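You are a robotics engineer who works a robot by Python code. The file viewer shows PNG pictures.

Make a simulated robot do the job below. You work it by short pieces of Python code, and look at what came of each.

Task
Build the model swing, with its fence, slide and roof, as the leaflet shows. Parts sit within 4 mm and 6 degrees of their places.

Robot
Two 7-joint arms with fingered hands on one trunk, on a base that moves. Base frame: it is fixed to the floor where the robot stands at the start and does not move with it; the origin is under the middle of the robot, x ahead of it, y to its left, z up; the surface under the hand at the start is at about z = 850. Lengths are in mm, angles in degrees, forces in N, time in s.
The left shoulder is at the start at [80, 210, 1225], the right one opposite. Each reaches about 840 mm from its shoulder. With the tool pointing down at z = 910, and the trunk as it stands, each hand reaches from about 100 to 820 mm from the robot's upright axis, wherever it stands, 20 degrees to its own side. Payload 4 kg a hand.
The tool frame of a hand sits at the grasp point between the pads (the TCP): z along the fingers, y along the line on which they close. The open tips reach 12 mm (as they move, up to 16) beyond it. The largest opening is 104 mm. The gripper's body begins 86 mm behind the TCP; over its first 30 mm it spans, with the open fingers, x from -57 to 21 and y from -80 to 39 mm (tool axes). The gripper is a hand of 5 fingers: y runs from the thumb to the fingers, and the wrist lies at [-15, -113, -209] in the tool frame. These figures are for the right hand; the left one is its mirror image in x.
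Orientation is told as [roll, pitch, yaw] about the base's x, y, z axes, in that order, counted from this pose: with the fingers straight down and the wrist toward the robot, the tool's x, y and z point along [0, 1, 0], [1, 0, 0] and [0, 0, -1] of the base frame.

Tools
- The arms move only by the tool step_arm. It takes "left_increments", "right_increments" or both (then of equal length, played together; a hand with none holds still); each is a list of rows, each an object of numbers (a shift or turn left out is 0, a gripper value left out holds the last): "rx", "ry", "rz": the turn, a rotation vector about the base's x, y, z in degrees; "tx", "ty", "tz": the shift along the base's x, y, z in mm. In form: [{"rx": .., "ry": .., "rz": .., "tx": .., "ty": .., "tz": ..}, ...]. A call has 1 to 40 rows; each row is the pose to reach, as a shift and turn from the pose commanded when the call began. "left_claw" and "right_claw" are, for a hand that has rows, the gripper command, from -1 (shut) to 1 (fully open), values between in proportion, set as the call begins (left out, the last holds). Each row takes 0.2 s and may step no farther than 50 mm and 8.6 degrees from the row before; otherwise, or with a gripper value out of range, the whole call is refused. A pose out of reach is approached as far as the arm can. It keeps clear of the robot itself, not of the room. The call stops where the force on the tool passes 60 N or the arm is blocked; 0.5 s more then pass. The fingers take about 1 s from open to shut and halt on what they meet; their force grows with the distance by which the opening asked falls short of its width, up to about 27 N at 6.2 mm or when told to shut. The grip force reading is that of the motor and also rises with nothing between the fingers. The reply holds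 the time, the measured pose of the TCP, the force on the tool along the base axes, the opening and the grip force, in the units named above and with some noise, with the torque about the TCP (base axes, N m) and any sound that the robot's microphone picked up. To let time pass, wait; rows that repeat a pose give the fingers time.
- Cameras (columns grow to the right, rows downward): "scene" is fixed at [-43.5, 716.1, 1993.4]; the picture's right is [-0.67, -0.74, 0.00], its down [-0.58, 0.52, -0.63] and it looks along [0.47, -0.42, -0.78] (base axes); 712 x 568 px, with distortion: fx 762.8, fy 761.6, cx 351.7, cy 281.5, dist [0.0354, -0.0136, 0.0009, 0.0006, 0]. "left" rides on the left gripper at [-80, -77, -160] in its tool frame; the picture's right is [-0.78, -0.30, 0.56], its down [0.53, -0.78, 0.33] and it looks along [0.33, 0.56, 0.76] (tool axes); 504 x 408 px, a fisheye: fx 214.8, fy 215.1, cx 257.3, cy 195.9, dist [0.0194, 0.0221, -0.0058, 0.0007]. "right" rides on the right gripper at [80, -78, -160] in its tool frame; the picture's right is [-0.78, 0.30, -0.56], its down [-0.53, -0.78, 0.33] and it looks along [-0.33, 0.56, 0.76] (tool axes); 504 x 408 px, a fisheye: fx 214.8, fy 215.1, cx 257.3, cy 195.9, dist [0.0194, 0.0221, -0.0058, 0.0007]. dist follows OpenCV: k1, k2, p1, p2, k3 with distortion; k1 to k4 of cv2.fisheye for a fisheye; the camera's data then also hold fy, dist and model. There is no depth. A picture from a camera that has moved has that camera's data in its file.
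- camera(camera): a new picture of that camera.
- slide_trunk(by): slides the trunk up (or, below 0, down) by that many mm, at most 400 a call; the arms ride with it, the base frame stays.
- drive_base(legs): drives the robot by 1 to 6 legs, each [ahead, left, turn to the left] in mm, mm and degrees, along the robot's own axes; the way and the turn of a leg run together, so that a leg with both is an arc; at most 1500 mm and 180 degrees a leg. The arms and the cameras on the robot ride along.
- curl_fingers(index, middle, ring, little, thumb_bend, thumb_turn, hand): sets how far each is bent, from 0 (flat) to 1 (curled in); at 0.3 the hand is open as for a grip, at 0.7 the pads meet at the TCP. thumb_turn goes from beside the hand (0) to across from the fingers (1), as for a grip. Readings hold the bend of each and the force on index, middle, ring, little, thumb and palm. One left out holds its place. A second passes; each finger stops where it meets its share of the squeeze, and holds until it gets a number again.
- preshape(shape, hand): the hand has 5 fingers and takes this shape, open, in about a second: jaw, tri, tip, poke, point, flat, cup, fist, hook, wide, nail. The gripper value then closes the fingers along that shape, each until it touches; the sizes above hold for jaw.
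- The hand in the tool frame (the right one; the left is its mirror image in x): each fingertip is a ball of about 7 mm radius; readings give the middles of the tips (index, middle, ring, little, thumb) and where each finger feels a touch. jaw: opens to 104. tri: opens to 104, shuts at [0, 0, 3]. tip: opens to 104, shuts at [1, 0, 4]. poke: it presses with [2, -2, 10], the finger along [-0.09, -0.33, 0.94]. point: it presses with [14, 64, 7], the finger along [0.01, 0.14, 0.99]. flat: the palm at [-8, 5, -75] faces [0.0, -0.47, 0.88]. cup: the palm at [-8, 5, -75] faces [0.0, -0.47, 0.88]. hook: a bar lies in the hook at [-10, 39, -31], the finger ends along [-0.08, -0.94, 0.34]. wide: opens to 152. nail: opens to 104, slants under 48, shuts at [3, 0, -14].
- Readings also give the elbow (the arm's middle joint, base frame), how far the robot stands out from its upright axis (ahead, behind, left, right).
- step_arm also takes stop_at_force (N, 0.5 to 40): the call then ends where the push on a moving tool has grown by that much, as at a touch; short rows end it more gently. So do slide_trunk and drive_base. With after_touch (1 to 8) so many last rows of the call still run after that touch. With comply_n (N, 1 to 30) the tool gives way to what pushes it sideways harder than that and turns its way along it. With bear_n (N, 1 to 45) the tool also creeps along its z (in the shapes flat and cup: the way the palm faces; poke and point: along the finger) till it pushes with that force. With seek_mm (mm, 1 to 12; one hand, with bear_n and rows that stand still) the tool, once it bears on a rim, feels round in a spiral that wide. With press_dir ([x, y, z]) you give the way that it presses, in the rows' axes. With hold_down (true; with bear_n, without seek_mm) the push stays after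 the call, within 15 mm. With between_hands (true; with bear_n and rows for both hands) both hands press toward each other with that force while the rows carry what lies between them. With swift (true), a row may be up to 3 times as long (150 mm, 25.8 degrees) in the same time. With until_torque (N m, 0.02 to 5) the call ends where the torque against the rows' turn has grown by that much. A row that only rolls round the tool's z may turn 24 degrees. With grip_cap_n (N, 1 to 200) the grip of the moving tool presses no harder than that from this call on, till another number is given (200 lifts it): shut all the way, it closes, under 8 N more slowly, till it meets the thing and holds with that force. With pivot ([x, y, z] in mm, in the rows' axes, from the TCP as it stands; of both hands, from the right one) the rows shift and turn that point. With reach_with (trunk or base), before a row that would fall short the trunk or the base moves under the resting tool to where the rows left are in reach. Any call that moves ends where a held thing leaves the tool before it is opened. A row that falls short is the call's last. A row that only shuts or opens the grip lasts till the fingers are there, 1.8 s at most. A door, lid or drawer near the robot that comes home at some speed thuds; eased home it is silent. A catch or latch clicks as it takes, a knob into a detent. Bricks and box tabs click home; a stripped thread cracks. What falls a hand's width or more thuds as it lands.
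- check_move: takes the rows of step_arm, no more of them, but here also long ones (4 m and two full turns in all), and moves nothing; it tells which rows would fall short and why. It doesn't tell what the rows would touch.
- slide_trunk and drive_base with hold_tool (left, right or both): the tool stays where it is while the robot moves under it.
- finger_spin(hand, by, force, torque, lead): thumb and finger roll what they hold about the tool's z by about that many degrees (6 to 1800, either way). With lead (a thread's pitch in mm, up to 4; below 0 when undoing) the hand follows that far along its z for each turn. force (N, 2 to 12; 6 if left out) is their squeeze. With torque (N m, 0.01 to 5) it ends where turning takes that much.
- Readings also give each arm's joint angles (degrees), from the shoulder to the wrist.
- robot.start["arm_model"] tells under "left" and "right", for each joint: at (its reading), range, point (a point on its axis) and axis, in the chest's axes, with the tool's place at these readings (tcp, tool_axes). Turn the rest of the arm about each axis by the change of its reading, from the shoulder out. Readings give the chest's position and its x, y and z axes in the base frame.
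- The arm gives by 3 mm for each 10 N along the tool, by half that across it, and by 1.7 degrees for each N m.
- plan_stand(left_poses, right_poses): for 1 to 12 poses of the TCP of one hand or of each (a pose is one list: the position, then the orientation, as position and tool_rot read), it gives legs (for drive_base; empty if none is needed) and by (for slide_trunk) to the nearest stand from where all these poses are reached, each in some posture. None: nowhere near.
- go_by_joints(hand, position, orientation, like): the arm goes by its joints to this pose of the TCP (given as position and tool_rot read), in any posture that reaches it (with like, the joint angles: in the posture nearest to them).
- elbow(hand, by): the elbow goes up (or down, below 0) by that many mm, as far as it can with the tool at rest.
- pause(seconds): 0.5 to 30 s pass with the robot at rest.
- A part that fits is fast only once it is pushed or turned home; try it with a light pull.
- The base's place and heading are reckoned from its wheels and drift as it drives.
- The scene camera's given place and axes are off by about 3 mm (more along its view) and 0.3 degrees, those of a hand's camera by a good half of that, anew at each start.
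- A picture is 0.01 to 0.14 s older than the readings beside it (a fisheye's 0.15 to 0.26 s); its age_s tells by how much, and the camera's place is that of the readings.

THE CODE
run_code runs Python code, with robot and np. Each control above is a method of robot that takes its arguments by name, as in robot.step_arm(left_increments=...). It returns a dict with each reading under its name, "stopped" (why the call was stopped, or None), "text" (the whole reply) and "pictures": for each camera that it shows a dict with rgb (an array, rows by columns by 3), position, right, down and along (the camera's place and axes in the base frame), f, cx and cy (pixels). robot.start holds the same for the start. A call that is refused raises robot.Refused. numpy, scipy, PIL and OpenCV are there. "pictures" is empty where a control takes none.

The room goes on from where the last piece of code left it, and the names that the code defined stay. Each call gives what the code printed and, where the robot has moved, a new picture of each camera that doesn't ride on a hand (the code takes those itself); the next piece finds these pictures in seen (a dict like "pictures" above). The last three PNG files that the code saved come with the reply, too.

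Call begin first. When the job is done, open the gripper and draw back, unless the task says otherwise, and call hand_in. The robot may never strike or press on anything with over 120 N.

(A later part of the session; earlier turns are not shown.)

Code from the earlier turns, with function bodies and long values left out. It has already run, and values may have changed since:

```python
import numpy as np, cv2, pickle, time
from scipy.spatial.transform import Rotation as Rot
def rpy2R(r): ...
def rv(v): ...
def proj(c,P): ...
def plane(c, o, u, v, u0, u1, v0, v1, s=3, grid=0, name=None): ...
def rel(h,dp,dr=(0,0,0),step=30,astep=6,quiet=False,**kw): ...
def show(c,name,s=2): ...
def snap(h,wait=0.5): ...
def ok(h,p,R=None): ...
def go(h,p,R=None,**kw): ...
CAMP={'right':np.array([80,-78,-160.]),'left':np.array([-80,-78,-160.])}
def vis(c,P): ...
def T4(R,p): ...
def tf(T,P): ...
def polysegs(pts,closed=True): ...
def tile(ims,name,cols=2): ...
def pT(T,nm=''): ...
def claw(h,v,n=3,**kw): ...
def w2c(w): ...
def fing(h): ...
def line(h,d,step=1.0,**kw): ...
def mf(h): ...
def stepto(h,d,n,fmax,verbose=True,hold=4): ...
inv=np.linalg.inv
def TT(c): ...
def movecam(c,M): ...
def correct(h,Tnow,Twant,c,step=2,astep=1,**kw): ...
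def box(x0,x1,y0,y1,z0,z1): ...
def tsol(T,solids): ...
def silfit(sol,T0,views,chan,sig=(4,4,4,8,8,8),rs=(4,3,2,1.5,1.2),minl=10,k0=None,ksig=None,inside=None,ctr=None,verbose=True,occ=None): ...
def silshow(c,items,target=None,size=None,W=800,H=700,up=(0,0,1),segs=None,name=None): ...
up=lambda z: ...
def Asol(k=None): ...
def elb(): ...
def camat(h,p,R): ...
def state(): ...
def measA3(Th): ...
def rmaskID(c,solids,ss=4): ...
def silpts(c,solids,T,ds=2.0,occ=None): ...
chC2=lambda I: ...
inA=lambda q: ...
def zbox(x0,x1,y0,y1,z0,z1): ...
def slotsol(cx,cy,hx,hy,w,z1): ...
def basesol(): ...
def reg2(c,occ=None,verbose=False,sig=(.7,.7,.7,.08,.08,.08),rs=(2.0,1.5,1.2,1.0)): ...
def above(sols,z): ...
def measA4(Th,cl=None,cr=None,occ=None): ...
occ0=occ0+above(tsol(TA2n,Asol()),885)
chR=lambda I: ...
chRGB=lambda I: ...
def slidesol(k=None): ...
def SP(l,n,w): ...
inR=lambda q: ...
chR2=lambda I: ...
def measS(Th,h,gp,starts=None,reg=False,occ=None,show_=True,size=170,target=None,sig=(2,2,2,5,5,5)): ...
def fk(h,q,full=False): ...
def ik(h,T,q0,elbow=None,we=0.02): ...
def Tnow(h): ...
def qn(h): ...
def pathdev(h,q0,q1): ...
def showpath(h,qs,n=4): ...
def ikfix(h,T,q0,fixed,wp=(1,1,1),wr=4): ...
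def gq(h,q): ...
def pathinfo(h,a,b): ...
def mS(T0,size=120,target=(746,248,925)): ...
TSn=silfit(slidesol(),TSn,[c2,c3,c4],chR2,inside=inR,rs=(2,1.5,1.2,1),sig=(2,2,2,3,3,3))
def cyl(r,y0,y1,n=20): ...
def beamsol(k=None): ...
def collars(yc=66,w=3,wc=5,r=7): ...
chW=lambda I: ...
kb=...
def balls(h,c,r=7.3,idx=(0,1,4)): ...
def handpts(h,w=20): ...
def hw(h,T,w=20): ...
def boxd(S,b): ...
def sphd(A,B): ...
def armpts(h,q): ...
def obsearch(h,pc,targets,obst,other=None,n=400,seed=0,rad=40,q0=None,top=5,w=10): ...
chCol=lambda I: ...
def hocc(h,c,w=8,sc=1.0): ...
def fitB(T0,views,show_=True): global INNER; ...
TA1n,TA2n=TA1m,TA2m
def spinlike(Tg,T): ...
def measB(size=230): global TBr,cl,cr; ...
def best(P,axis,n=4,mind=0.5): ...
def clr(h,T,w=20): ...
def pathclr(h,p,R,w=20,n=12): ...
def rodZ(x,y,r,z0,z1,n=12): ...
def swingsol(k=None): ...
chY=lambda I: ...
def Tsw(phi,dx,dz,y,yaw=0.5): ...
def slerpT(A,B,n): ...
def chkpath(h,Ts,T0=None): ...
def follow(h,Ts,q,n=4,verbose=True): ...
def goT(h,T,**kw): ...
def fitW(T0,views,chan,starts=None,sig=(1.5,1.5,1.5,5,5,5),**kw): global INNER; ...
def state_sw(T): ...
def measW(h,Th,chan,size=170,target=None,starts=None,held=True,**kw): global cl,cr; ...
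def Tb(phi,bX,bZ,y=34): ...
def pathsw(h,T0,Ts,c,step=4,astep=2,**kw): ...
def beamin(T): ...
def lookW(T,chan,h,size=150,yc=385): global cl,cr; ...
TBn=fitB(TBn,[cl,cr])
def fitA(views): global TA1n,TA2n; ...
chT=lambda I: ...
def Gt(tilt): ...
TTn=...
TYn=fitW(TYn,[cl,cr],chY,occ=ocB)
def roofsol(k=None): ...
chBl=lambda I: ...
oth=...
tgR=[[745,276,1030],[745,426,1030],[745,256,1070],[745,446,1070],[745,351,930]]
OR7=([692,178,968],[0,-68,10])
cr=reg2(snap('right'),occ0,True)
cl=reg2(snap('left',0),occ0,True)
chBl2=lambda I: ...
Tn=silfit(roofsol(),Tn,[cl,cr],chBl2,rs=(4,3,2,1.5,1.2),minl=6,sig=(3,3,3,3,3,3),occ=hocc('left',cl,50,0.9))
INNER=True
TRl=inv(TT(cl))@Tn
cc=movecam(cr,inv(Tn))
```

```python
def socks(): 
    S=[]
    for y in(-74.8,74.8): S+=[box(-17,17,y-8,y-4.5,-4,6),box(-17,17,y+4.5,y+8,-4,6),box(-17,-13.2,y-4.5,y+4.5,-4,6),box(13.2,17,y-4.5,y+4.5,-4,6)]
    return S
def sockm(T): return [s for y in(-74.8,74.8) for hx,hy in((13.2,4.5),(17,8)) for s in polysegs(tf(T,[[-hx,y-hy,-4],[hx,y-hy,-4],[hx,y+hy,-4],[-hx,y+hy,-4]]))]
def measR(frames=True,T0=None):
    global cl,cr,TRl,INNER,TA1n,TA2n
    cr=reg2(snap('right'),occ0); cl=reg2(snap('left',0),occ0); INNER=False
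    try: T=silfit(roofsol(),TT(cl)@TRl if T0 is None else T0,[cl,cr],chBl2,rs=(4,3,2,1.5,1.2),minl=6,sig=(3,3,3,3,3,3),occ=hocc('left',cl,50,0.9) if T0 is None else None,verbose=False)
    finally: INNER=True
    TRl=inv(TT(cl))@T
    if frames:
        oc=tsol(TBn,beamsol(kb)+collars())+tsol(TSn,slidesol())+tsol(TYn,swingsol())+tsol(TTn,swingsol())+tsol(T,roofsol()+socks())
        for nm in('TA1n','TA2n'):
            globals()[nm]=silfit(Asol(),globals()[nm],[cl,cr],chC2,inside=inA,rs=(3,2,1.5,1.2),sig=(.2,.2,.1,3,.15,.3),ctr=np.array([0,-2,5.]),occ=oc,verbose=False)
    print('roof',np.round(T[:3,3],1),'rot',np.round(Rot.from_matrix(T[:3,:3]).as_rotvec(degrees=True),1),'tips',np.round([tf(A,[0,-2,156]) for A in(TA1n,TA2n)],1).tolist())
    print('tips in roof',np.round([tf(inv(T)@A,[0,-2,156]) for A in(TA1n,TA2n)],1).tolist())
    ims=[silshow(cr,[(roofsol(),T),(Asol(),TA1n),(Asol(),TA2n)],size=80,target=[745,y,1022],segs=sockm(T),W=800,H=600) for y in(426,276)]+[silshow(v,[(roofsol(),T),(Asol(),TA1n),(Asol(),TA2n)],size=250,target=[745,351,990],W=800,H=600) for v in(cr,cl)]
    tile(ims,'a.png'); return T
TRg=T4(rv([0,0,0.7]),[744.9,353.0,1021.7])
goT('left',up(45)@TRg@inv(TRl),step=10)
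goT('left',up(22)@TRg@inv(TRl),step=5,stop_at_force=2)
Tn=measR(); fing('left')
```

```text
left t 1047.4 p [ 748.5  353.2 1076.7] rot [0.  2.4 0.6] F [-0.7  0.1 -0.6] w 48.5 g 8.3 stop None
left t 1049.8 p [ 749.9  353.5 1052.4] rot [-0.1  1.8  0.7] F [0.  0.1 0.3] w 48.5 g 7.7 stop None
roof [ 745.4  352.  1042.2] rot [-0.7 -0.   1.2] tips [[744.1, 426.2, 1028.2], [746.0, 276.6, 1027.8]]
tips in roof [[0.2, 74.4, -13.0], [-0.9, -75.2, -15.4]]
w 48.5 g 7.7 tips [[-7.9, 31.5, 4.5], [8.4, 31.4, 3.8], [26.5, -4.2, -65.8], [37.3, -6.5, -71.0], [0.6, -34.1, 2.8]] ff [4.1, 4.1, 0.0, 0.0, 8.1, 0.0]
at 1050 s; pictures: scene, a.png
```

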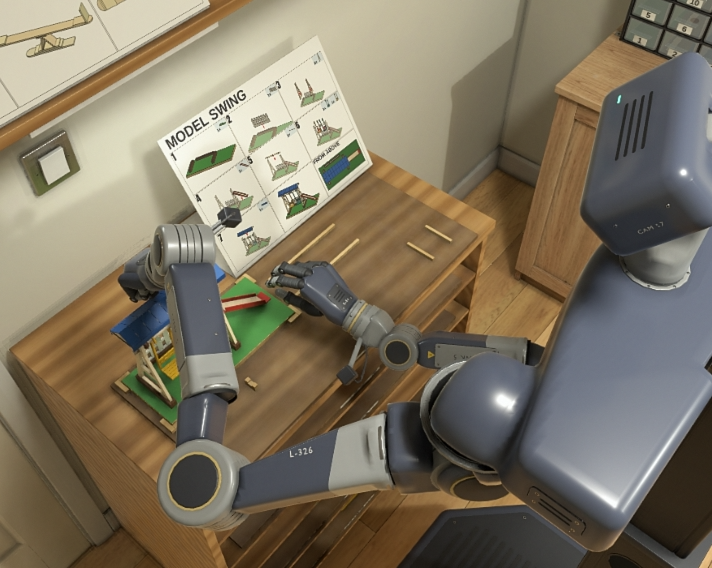

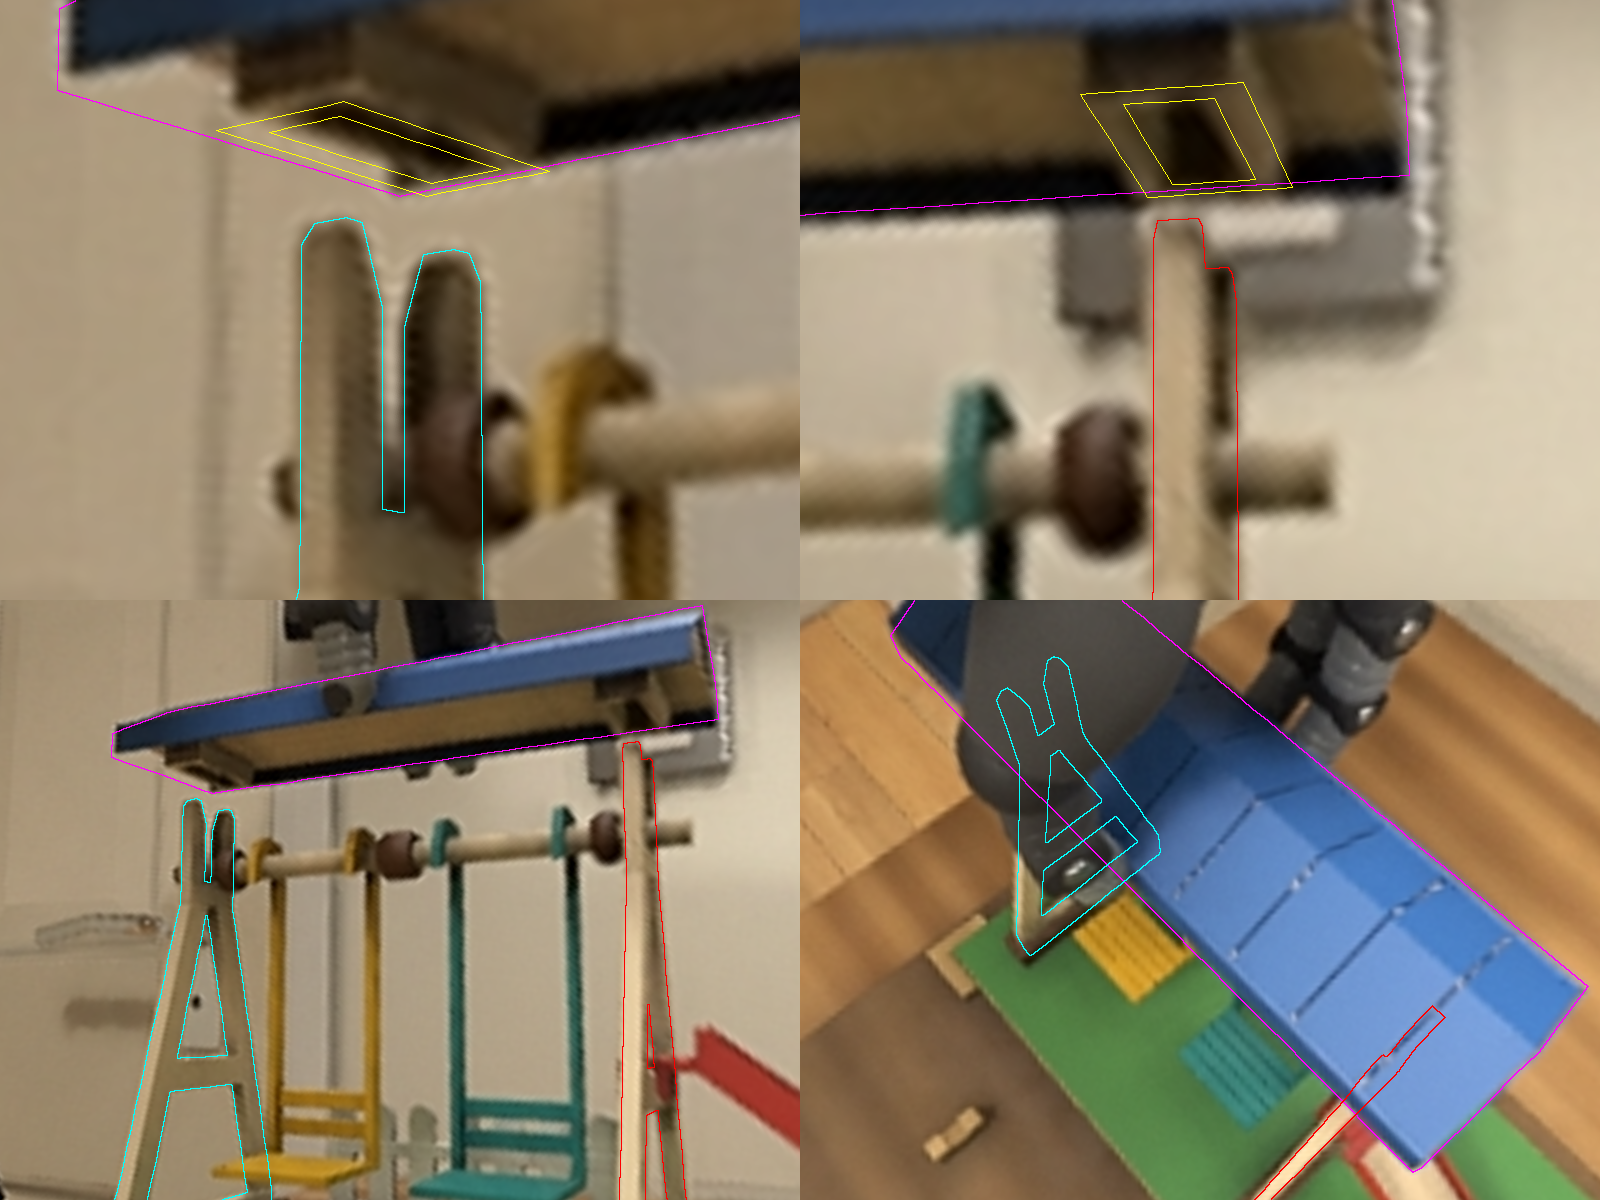

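```python
chBl2=lambda I: np.maximum(np.clip((I[...,2]-I[...,0])/(I.sum(-1)+40)*500+30,0,110),np.clip(150-1.0*I[...,0]-0.0*I[...,1],0,110))
Tn=measR(); fing('left')
```

```text
roof [ 746.2  352.4 1042.4] rot [0.2 1.9 0.8] tips [[744.1, 426.3, 1028.2], [746.0, 276.6, 1027.8]]
tips in roof [[-0.6, 73.9, -14.6], [-0.7, -75.8, -14.3]]
w 48.5 g 7.6 tips [[-7.9, 31.5, 4.5], [8.4, 31.4, 3.8], [26.5, -4.2, -65.8], [37.3, -6.5, -71.0], [0.6, -34.1, 2.8]] ff [4.1, 4.2, 0.0, 0.0, 8.2, 0.0]
at 1051 s; pictures: scene, a.png
```

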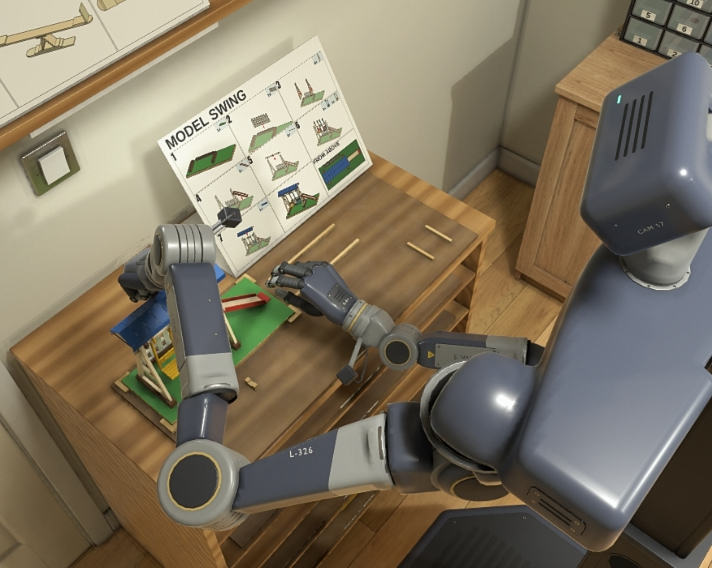

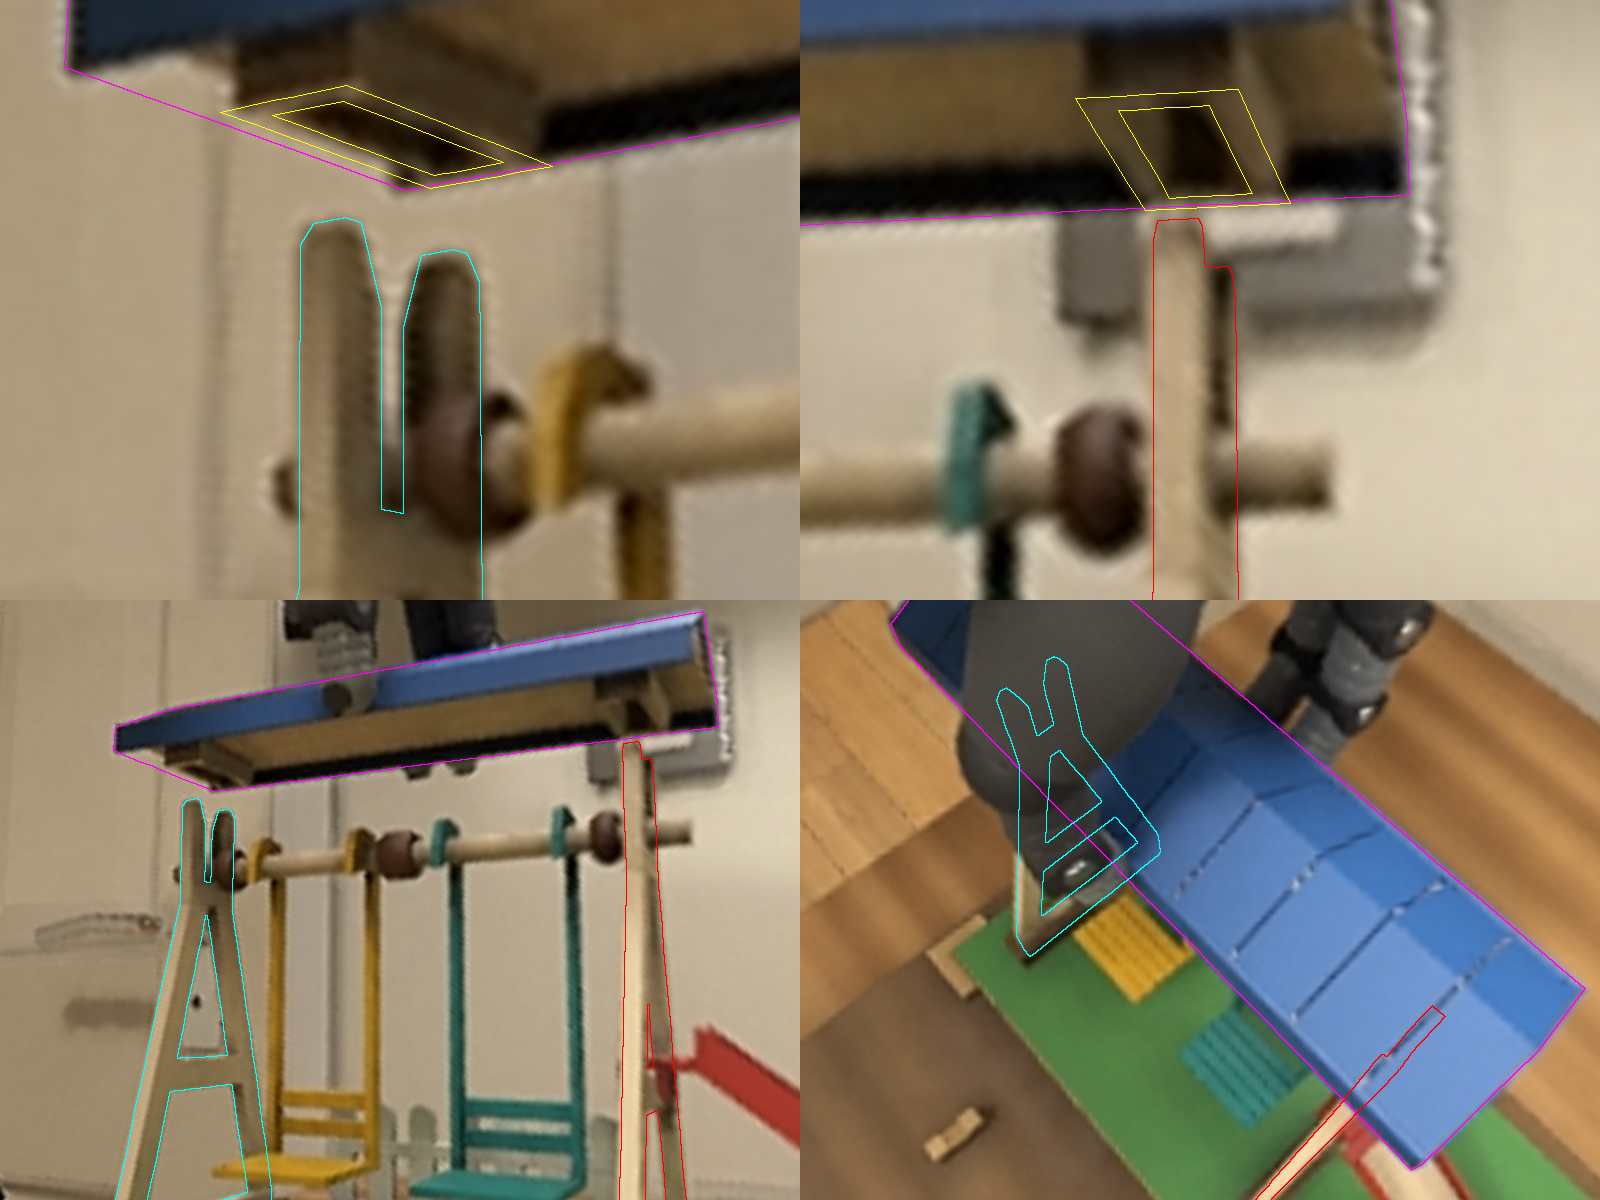

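```python
TRg=T4(rv([0,0,0.7]),[745.0,351.4,1021.7])
correct('left',Tn,up(12.5)@TRg,cl,step=1.5,stop_at_force=1.5); print(mf('left'))
Tn=measR(); fing('left')
```

```text
correct [-1.48 -0.93 -8.18] [-0.22 -1.89 -0.09]
[0.03 0.16 0.06]
roof [ 743.8  351.  1034.4] rot [0.4 0.9 0.2] tips [[744.0, 426.1, 1028.2], [746.0, 276.5, 1027.8]]
tips in roof [[0.6, 75.0, -6.7], [2.0, -74.6, -6.1]]
w 48.5 g 7.6 tips [[-7.9, 31.5, 4.5], [8.4, 31.4, 3.8], [26.5, -4.2, -65.8], [37.3, -6.5, -71.0], [0.6, -34.1, 2.8]] ff [4.2, 3.8, 0.1, 0.0, 8.0, 0.0]
at 1053 s; pictures: scene, a.png
```

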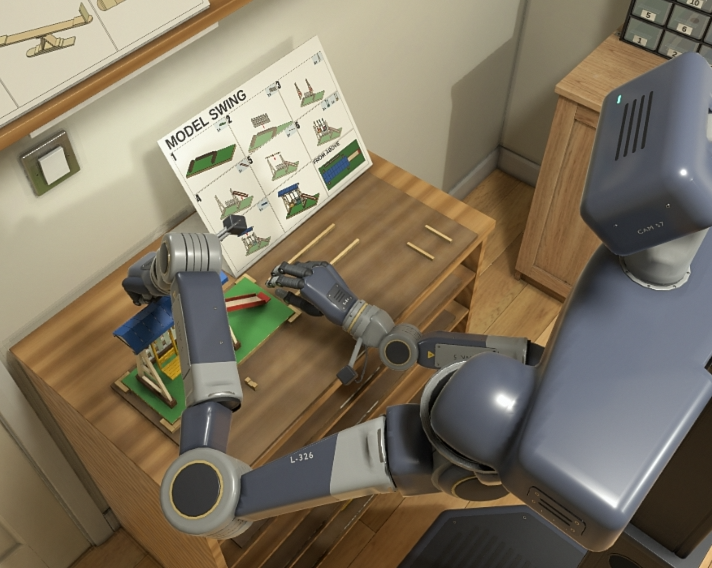

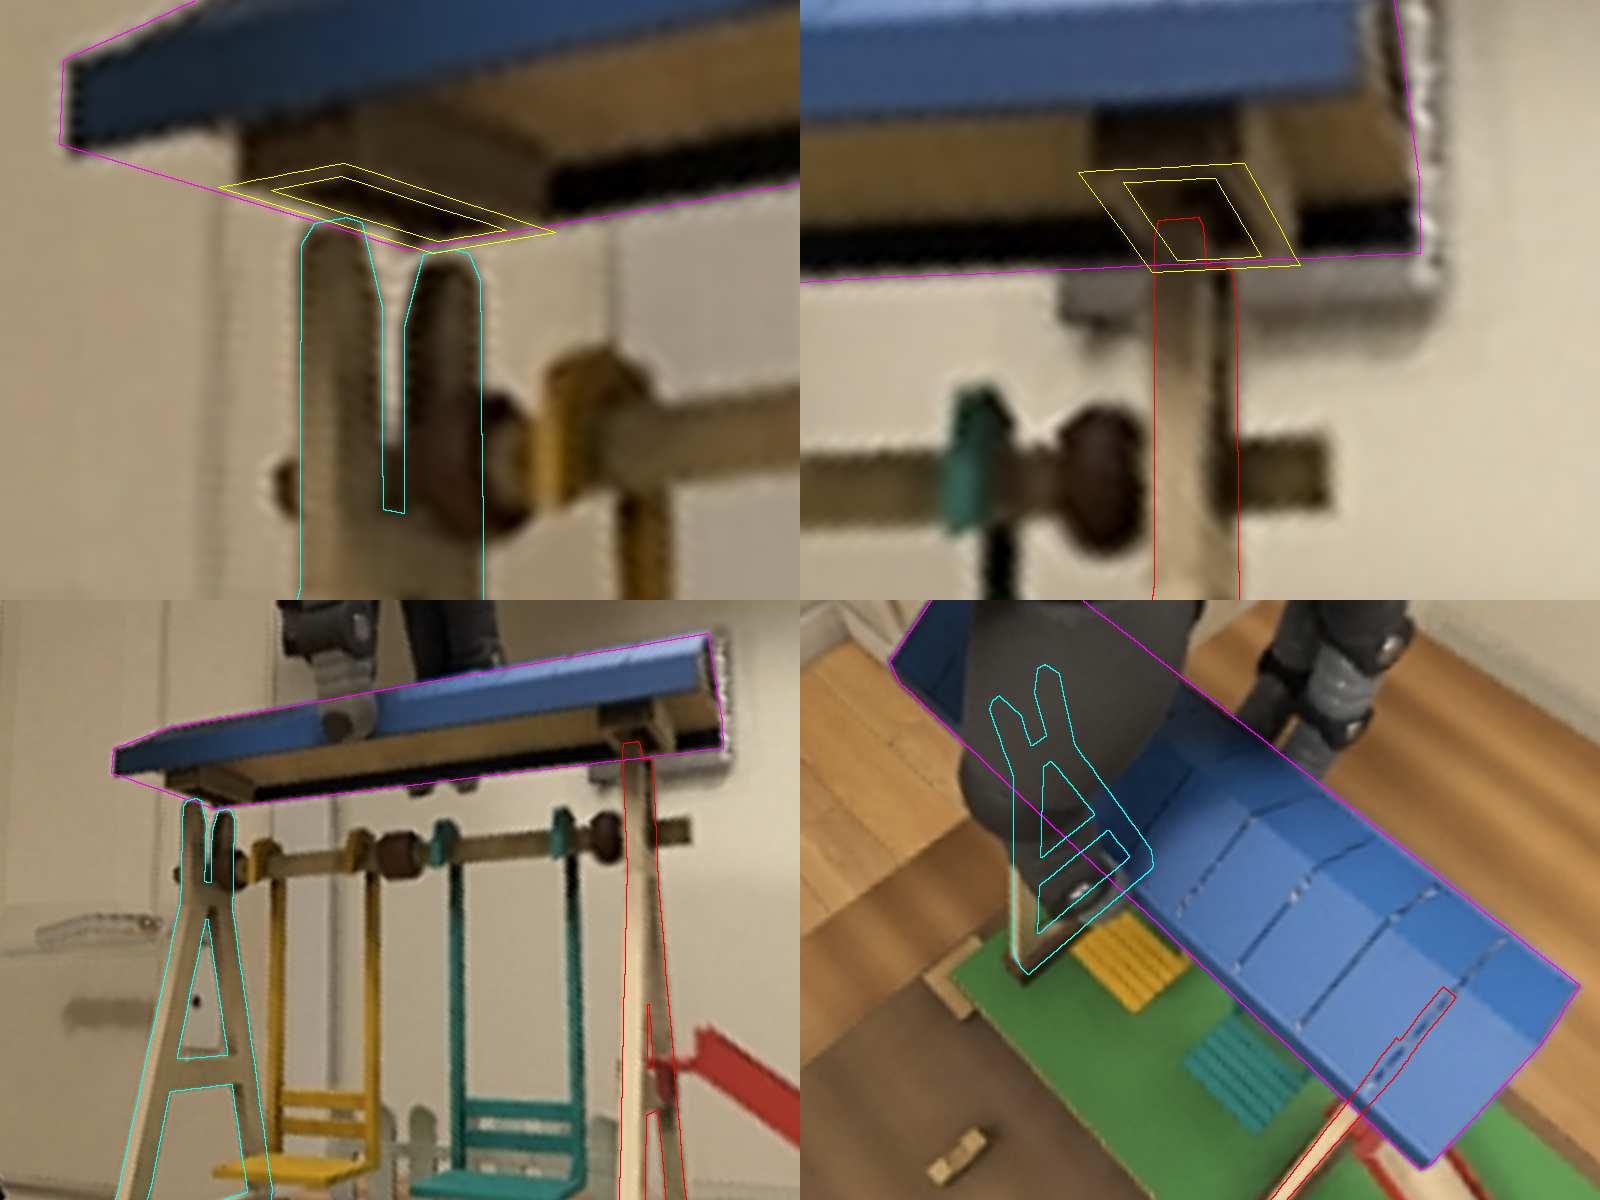

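```python
rel('left',[0.8,0.3,0],[-0.2,-0.3,0.3],step=1,quiet=True)
r=line('left',[0,0,-7],step=0.5,stop_at_force=1.5); print(mf('left'))
Tn=measR(); fing('left')
```

```text
left t 1056.7 p [ 746.   351.8 1037.6] rot [-0.6 -0.3  0.6] F [-0.8  0.3 -0.5] w 48.0 g 7.9 stop None
[-0.05  0.09 -0.4 ]
roof [ 744.1  351.6 1027.9] rot [0.6 1.3 0.4] tips [[743.8, 426.3, 1028.2], [746.0, 276.7, 1027.8]]
tips in roof [[0.3, 74.6, -0.4], [1.4, -75.0, 0.7]]
w 47.9 g 7.7 tips [[-8.8, 30.2, 4.4], [8.4, 31.4, 3.8], [26.5, -4.2, -65.8], [37.3, -6.5, -71.0], [0.2, -32.6, 3.0]] ff [4.1, 4.0, 0.0, 0.0, 8.1, 0.1]
at 1057 s; pictures: scene, a.png
```

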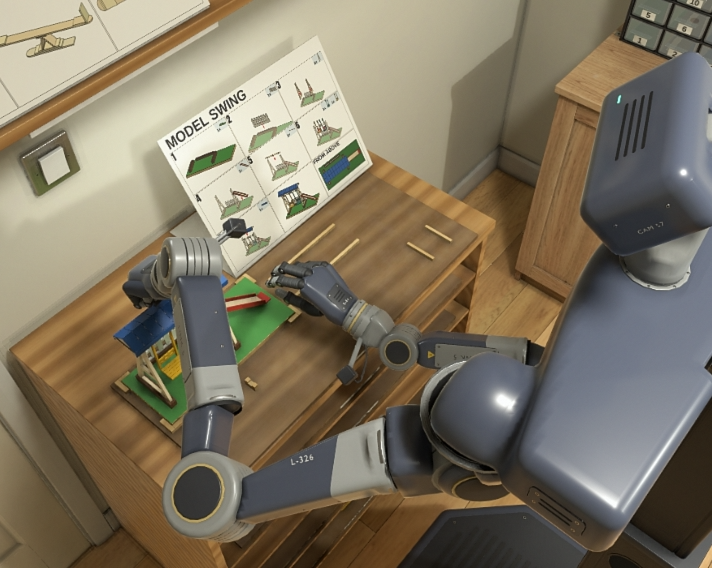

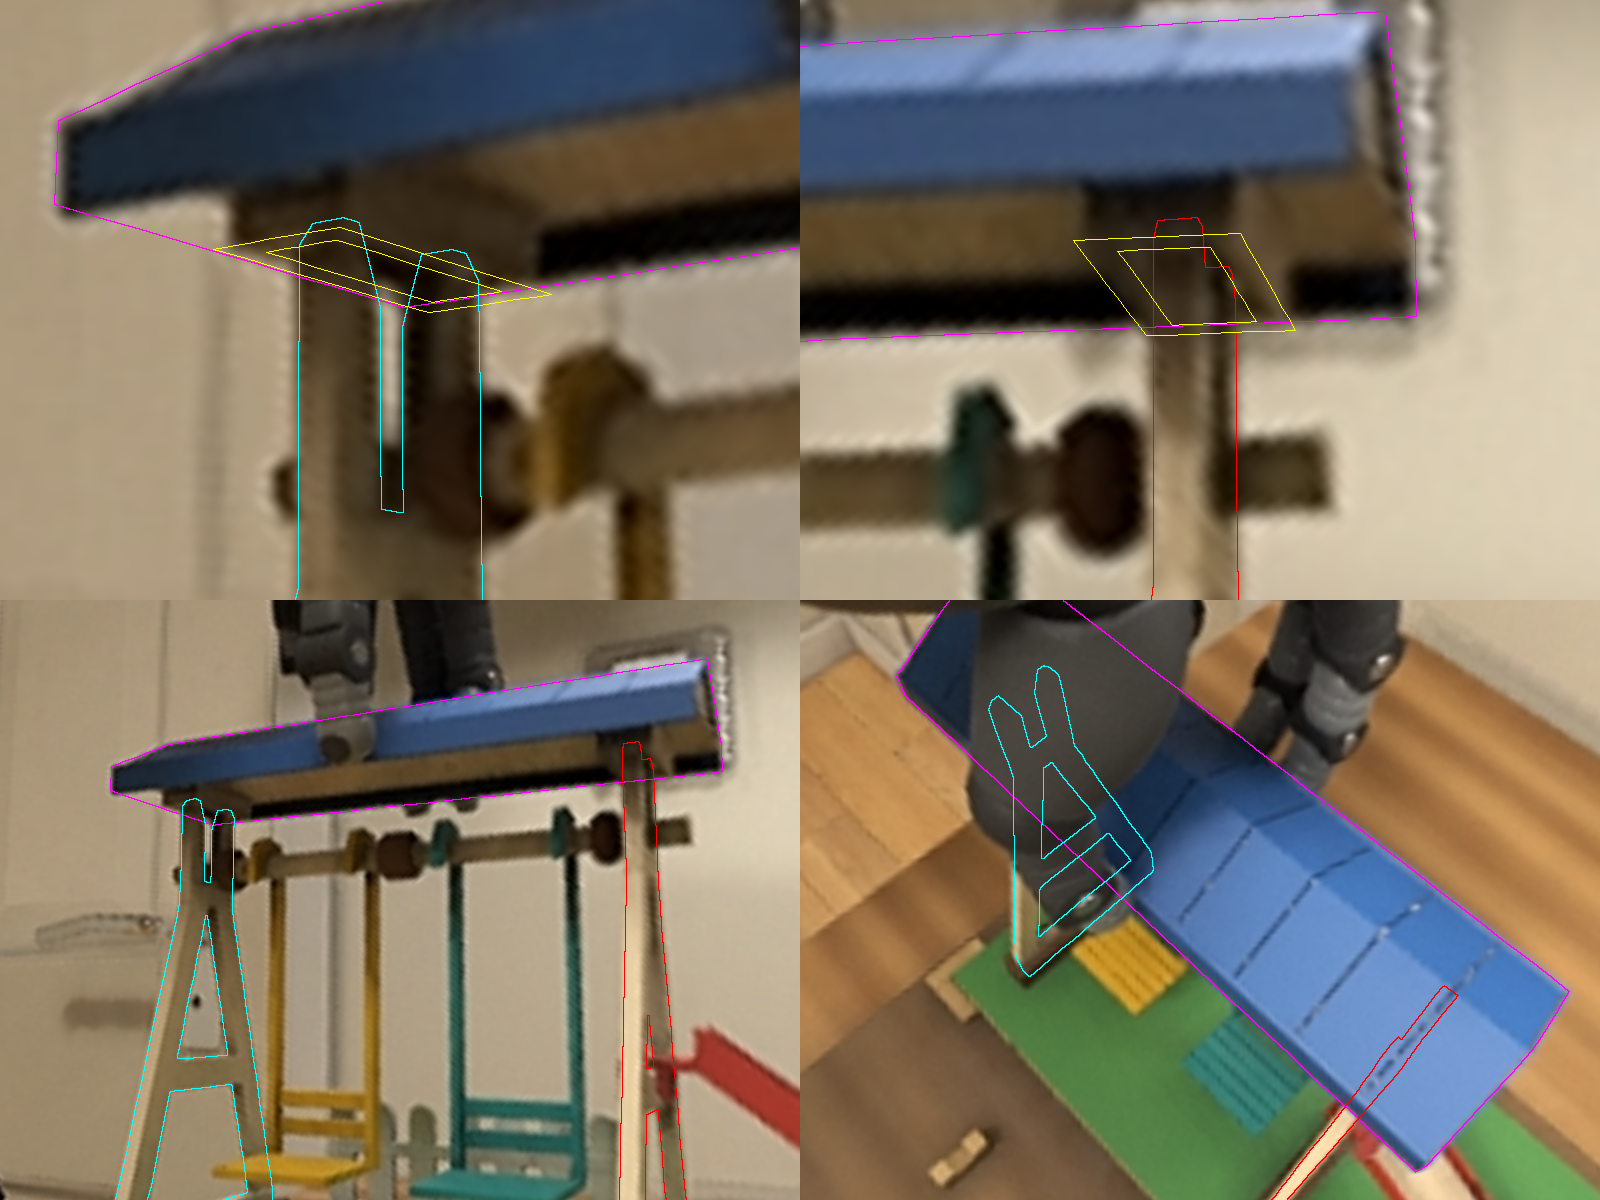

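```python
rel('left',[0.5,-0.3,0],[-0.2,-0.5,0],step=1,quiet=True)
r=line('left',[0,0,-3.5],step=0.5,stop_at_force=1.5)
r=stepto('left',[0,0,-0.6],12,1.2)
Tn=measR(); fing('left')
```

```text
left t 1059.6 p [ 747.8  351.1 1032.5] rot [-0.6 -0.9  0.7] F [ 0.4  0.2 -0.7] w 48.1 g 8.4 stop None
0 [ 747.49  351.49 1032.  ] F [-0.36 -0.08  0.44] w 48.1 ff [3.9, 4.0, 0.1, 0.1, 7.9, 0.0] 
1 [ 747.63  351.77 1032.9 ] F [-0.32  0.02  0.37] w 48.1 ff [3.8, 4.0, 0.0, 0.0, 7.7, 0.1] 
2 [ 746.46  353.45 1033.3 ] F [-0.37  0.3   1.39] w 47.9 ff [3.7, 3.8, 0.0, 0.0, 7.6, 0.1] 
roof [ 745.   351.9 1022.8] rot [-0.1  0.1  0.3] tips [[743.7, 425.7, 1028.2], [746.0, 276.2, 1027.9]]
tips in roof [[-0.9, 73.9, 5.5], [0.7, -75.7, 5.0]]
w 47.9 g 7.9 tips [[-9.0, 30.4, 4.3], [7.7, 30.4, 3.5], [26.5, -4.2, -65.8], [37.3, -6.5, -71.0], [-0.5, -33.6, 3.3]] ff [3.7, 3.8, 0.0, 0.0, 7.6, 0.1]
at 1064 s; pictures: scene, a.png
```

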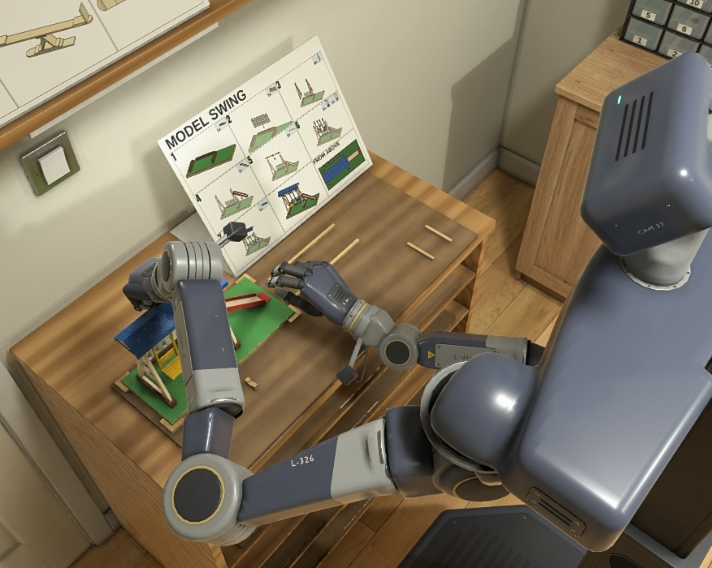

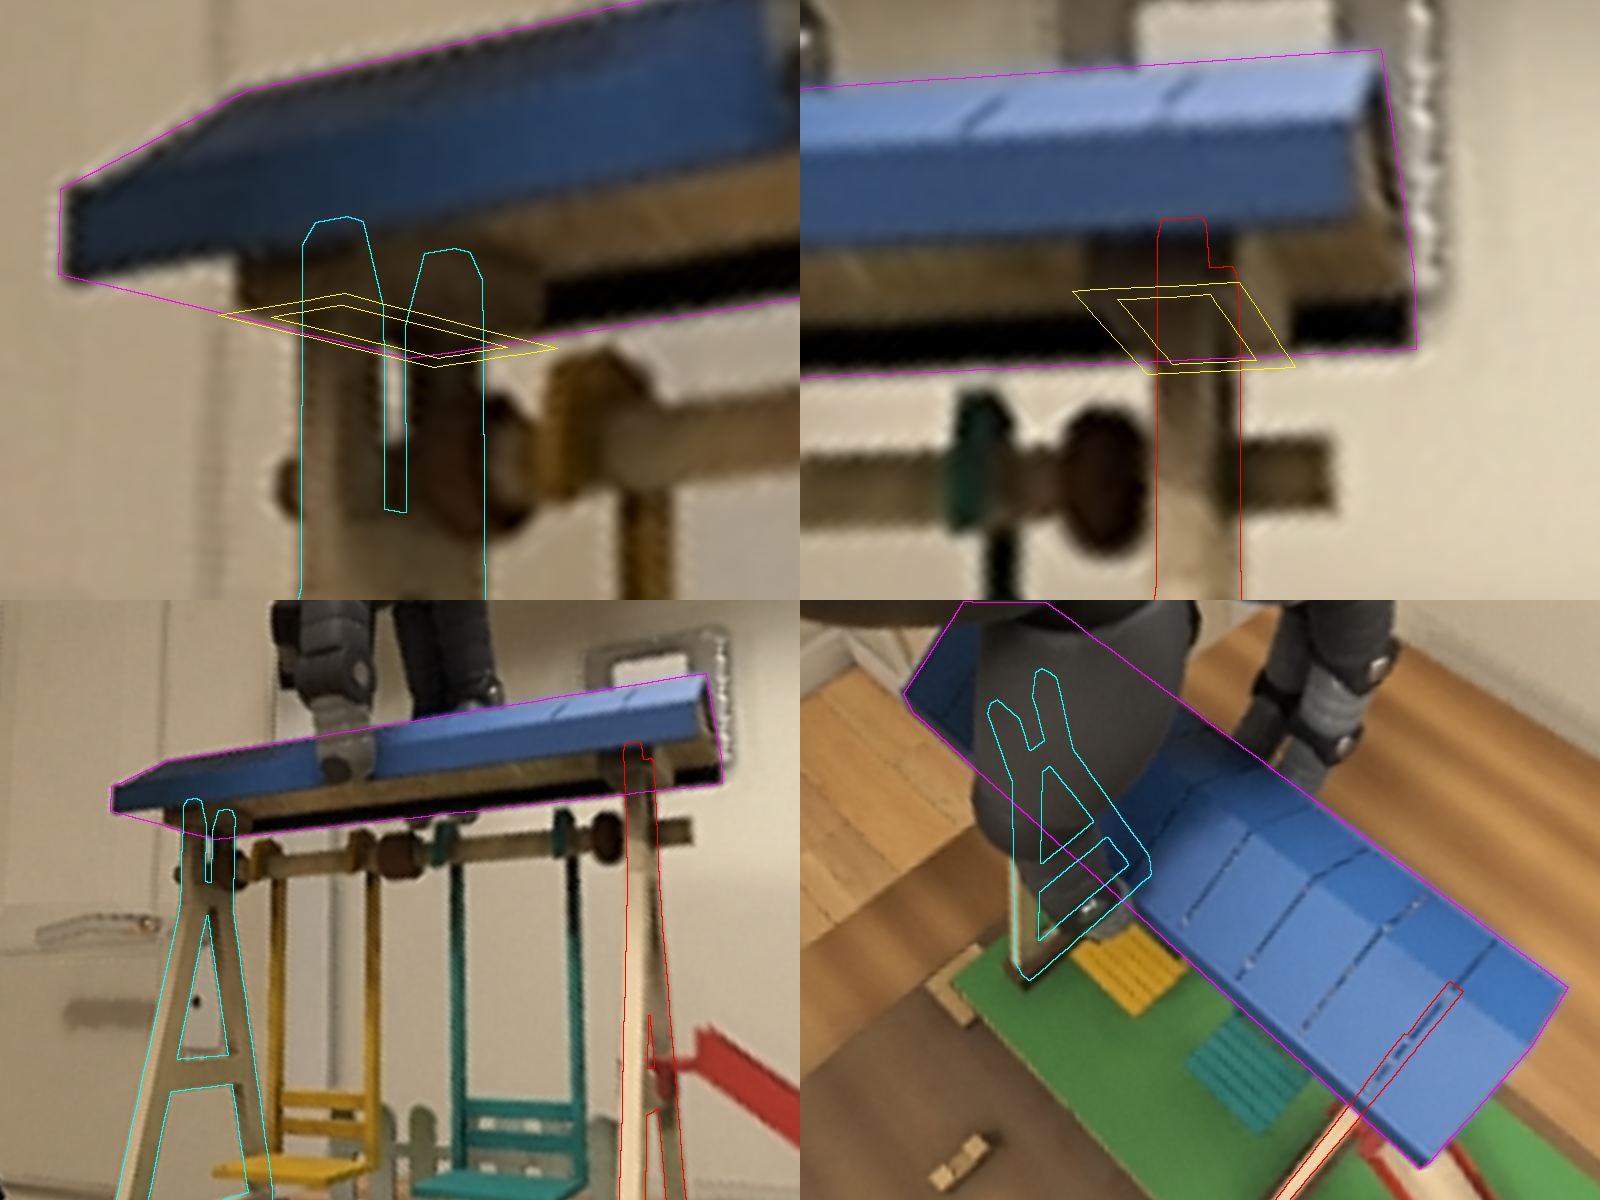

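```python
r=stepto('left',[0,0,-0.5],5,3.0)
Tn=measR(); fing('left')
```

```text
0 [ 746.93  350.36 1031.3 ] F [ 0.13 -0.22  1.4 ] w 48.8 ff [3.7, 3.9, 0.1, 0.0, 7.6, 0.1] 
1 [ 747.08  350.74 1031.1 ] F [ 0.34 -0.1   1.61] w 48.8 ff [3.7, 3.8, 0.0, 0.0, 7.8, 0.1] 
2 [ 745.81  351.73 1031.6 ] F [ 0.67 -0.18  2.29] w 48.8 ff [4.1, 4.1, 0.0, 0.0, 7.6, 0.1] 
3 [ 745.82  351.83 1031.6 ] F [ 0.99 -0.07  2.37] w 48.8 ff [4.1, 4.1, 0.1, 0.0, 7.5, 0.1] 
4 [ 746.26  352.07 1031.3 ] F [ 0.85 -0.21  3.17] w 48.8 ff [4.0, 4.1, 0.0, 0.0, 7.6, 0.1] 
roof [ 744.4  351.9 1022.7] rot [-0.1  0.4  0.9] tips [[743.7, 425.8, 1028.2], [746.2, 276.1, 1027.9]]
tips in roof [[0.4, 73.9, 5.6], [0.6, -75.8, 5.1]]
w 48.8 g 8.7 tips [[-8.4, 29.7, 3.0], [8.9, 29.8, 4.6], [26.5, -4.2, -65.8], [37.3, -6.5, -71.0], [-0.1, -34.3, 3.4]] ff [4.0, 4.1, 0.0, 0.0, 7.7, 0.0]
at 1070 s; pictures: scene, a.png
```

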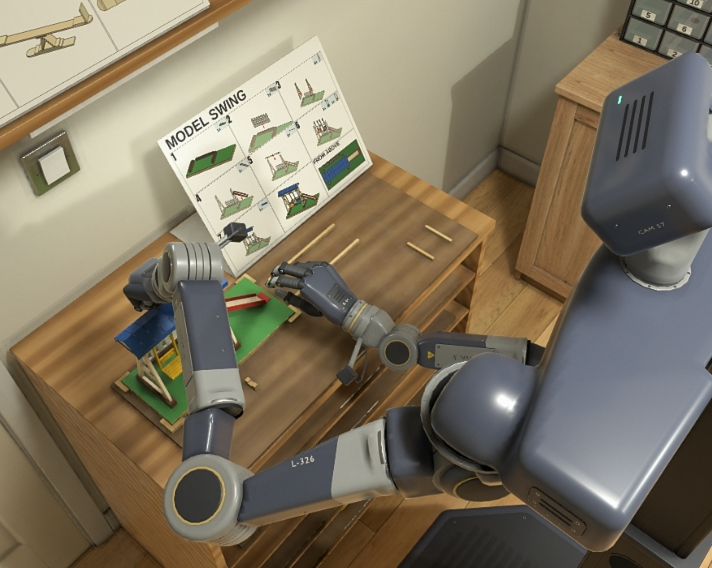

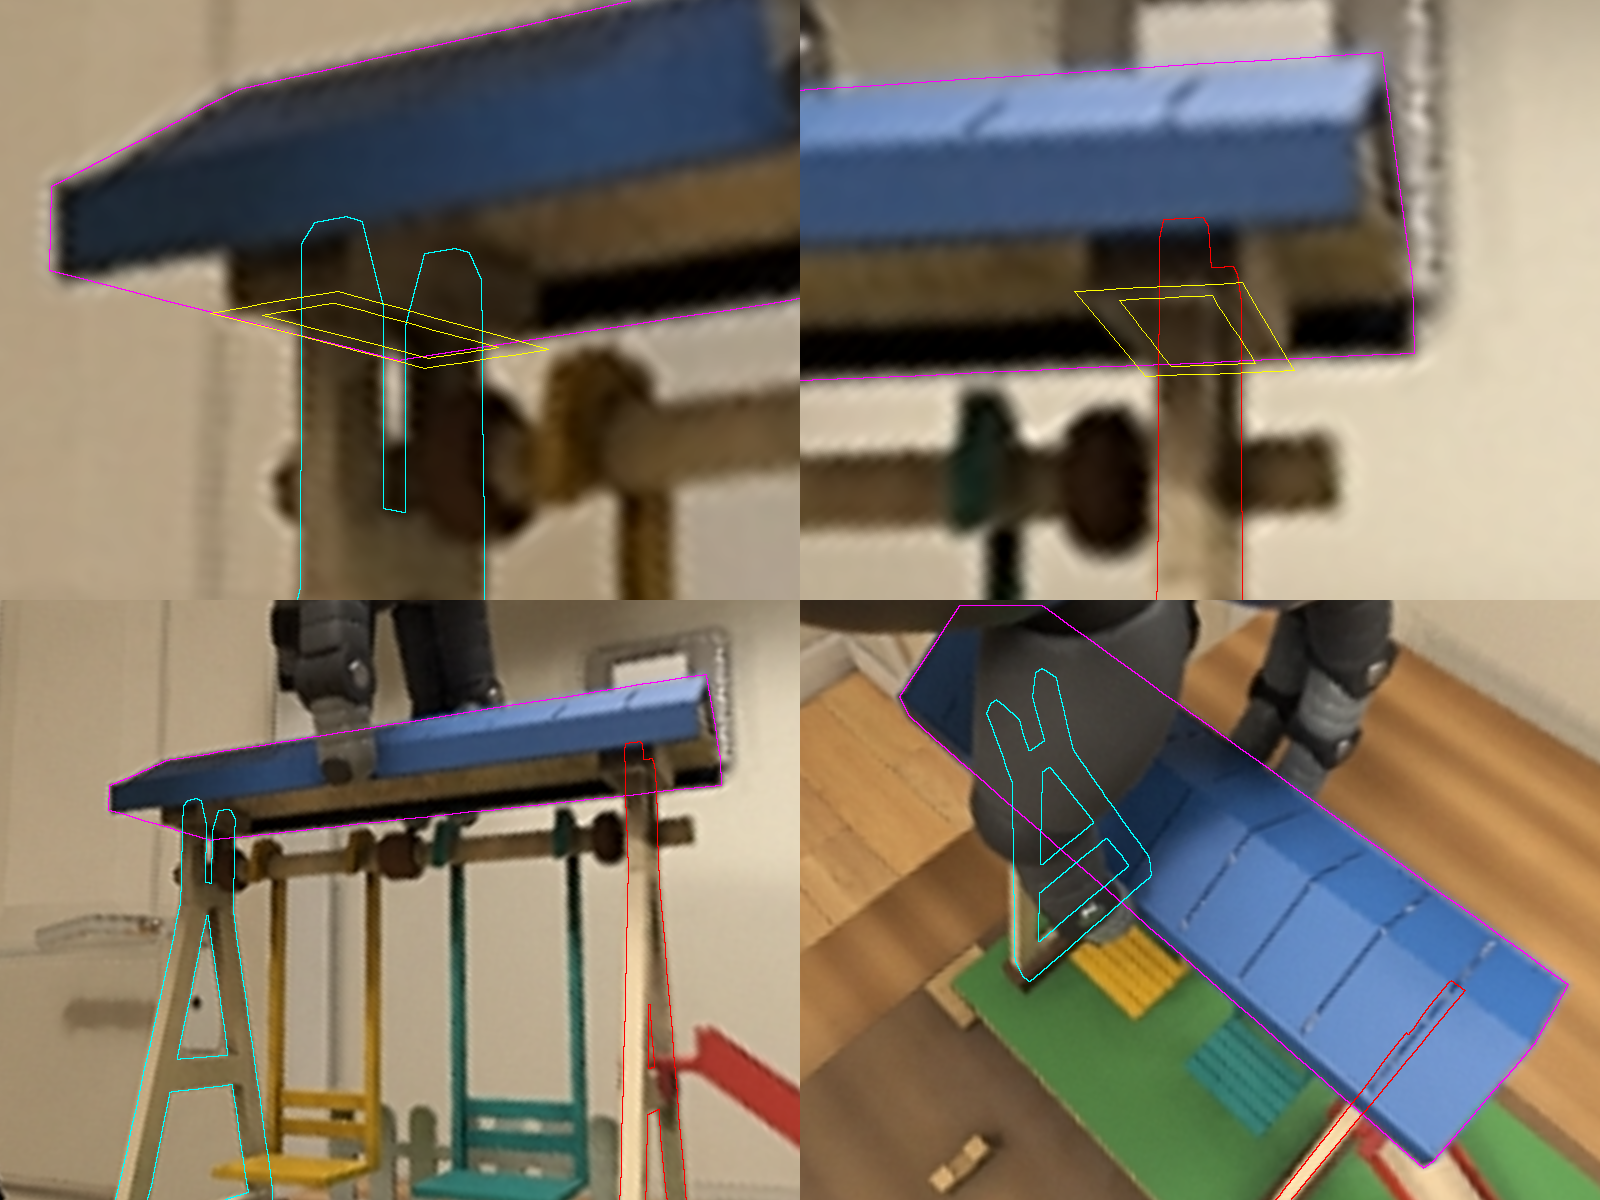

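```python
rel('left',[0,0,2.0],step=0.5); print(mf('left'))
claw('left',w2c(62),4); fing('left'); claw('left',w2c(76),3); fing('left')
line('left',[0,0,45],step=4,stop_at_force=3)
TRn=measR(T0=Tn)
```

```text
left t 1071.2 p [ 746.   351.2 1031.8] rot [-0.6 -0.9  0.7] F [0.5 0.6 1.2] w 48.8 g 8.2 stop None
[0.57 0.08 3.84]
w 61.7 g 0.0 tips [[-8.6, 36.9, 3.4], [8.4, 38.1, 3.7], [24.8, -6.7, -56.2], [36.3, -9.4, -62.1], [0.2, -38.7, 2.9]] ff [0.0, 0.0, 0.0, 0.0, 0.0, 0.0]
w 76.4 g 0.1 tips [[-8.6, 45.1, 4.4], [9.2, 45.0, 3.9], [24.8, -6.7, -56.2], [36.3, -9.4, -62.1], [-0.7, -45.8, 2.8]] ff [0.1, 0.0, 0.1, 0.0, 0.1, 0.0]
left t 1076.8 p [ 747.6  351.5 1077.3] rot [-0.6 -0.9  0.6] F [ 0.4  0.5 -0.4] w 76.4 g 0.0 stop None
roof [ 744.   351.  1022.9] rot [-0.2  1.7  0.7] tips [[743.7, 424.9, 1028.2], [746.3, 275.5, 1027.9]]
tips in roof [[0.5, 73.9, 5.5], [1.3, -75.6, 4.8]]
at 1077 s; pictures: scene, a.png
```

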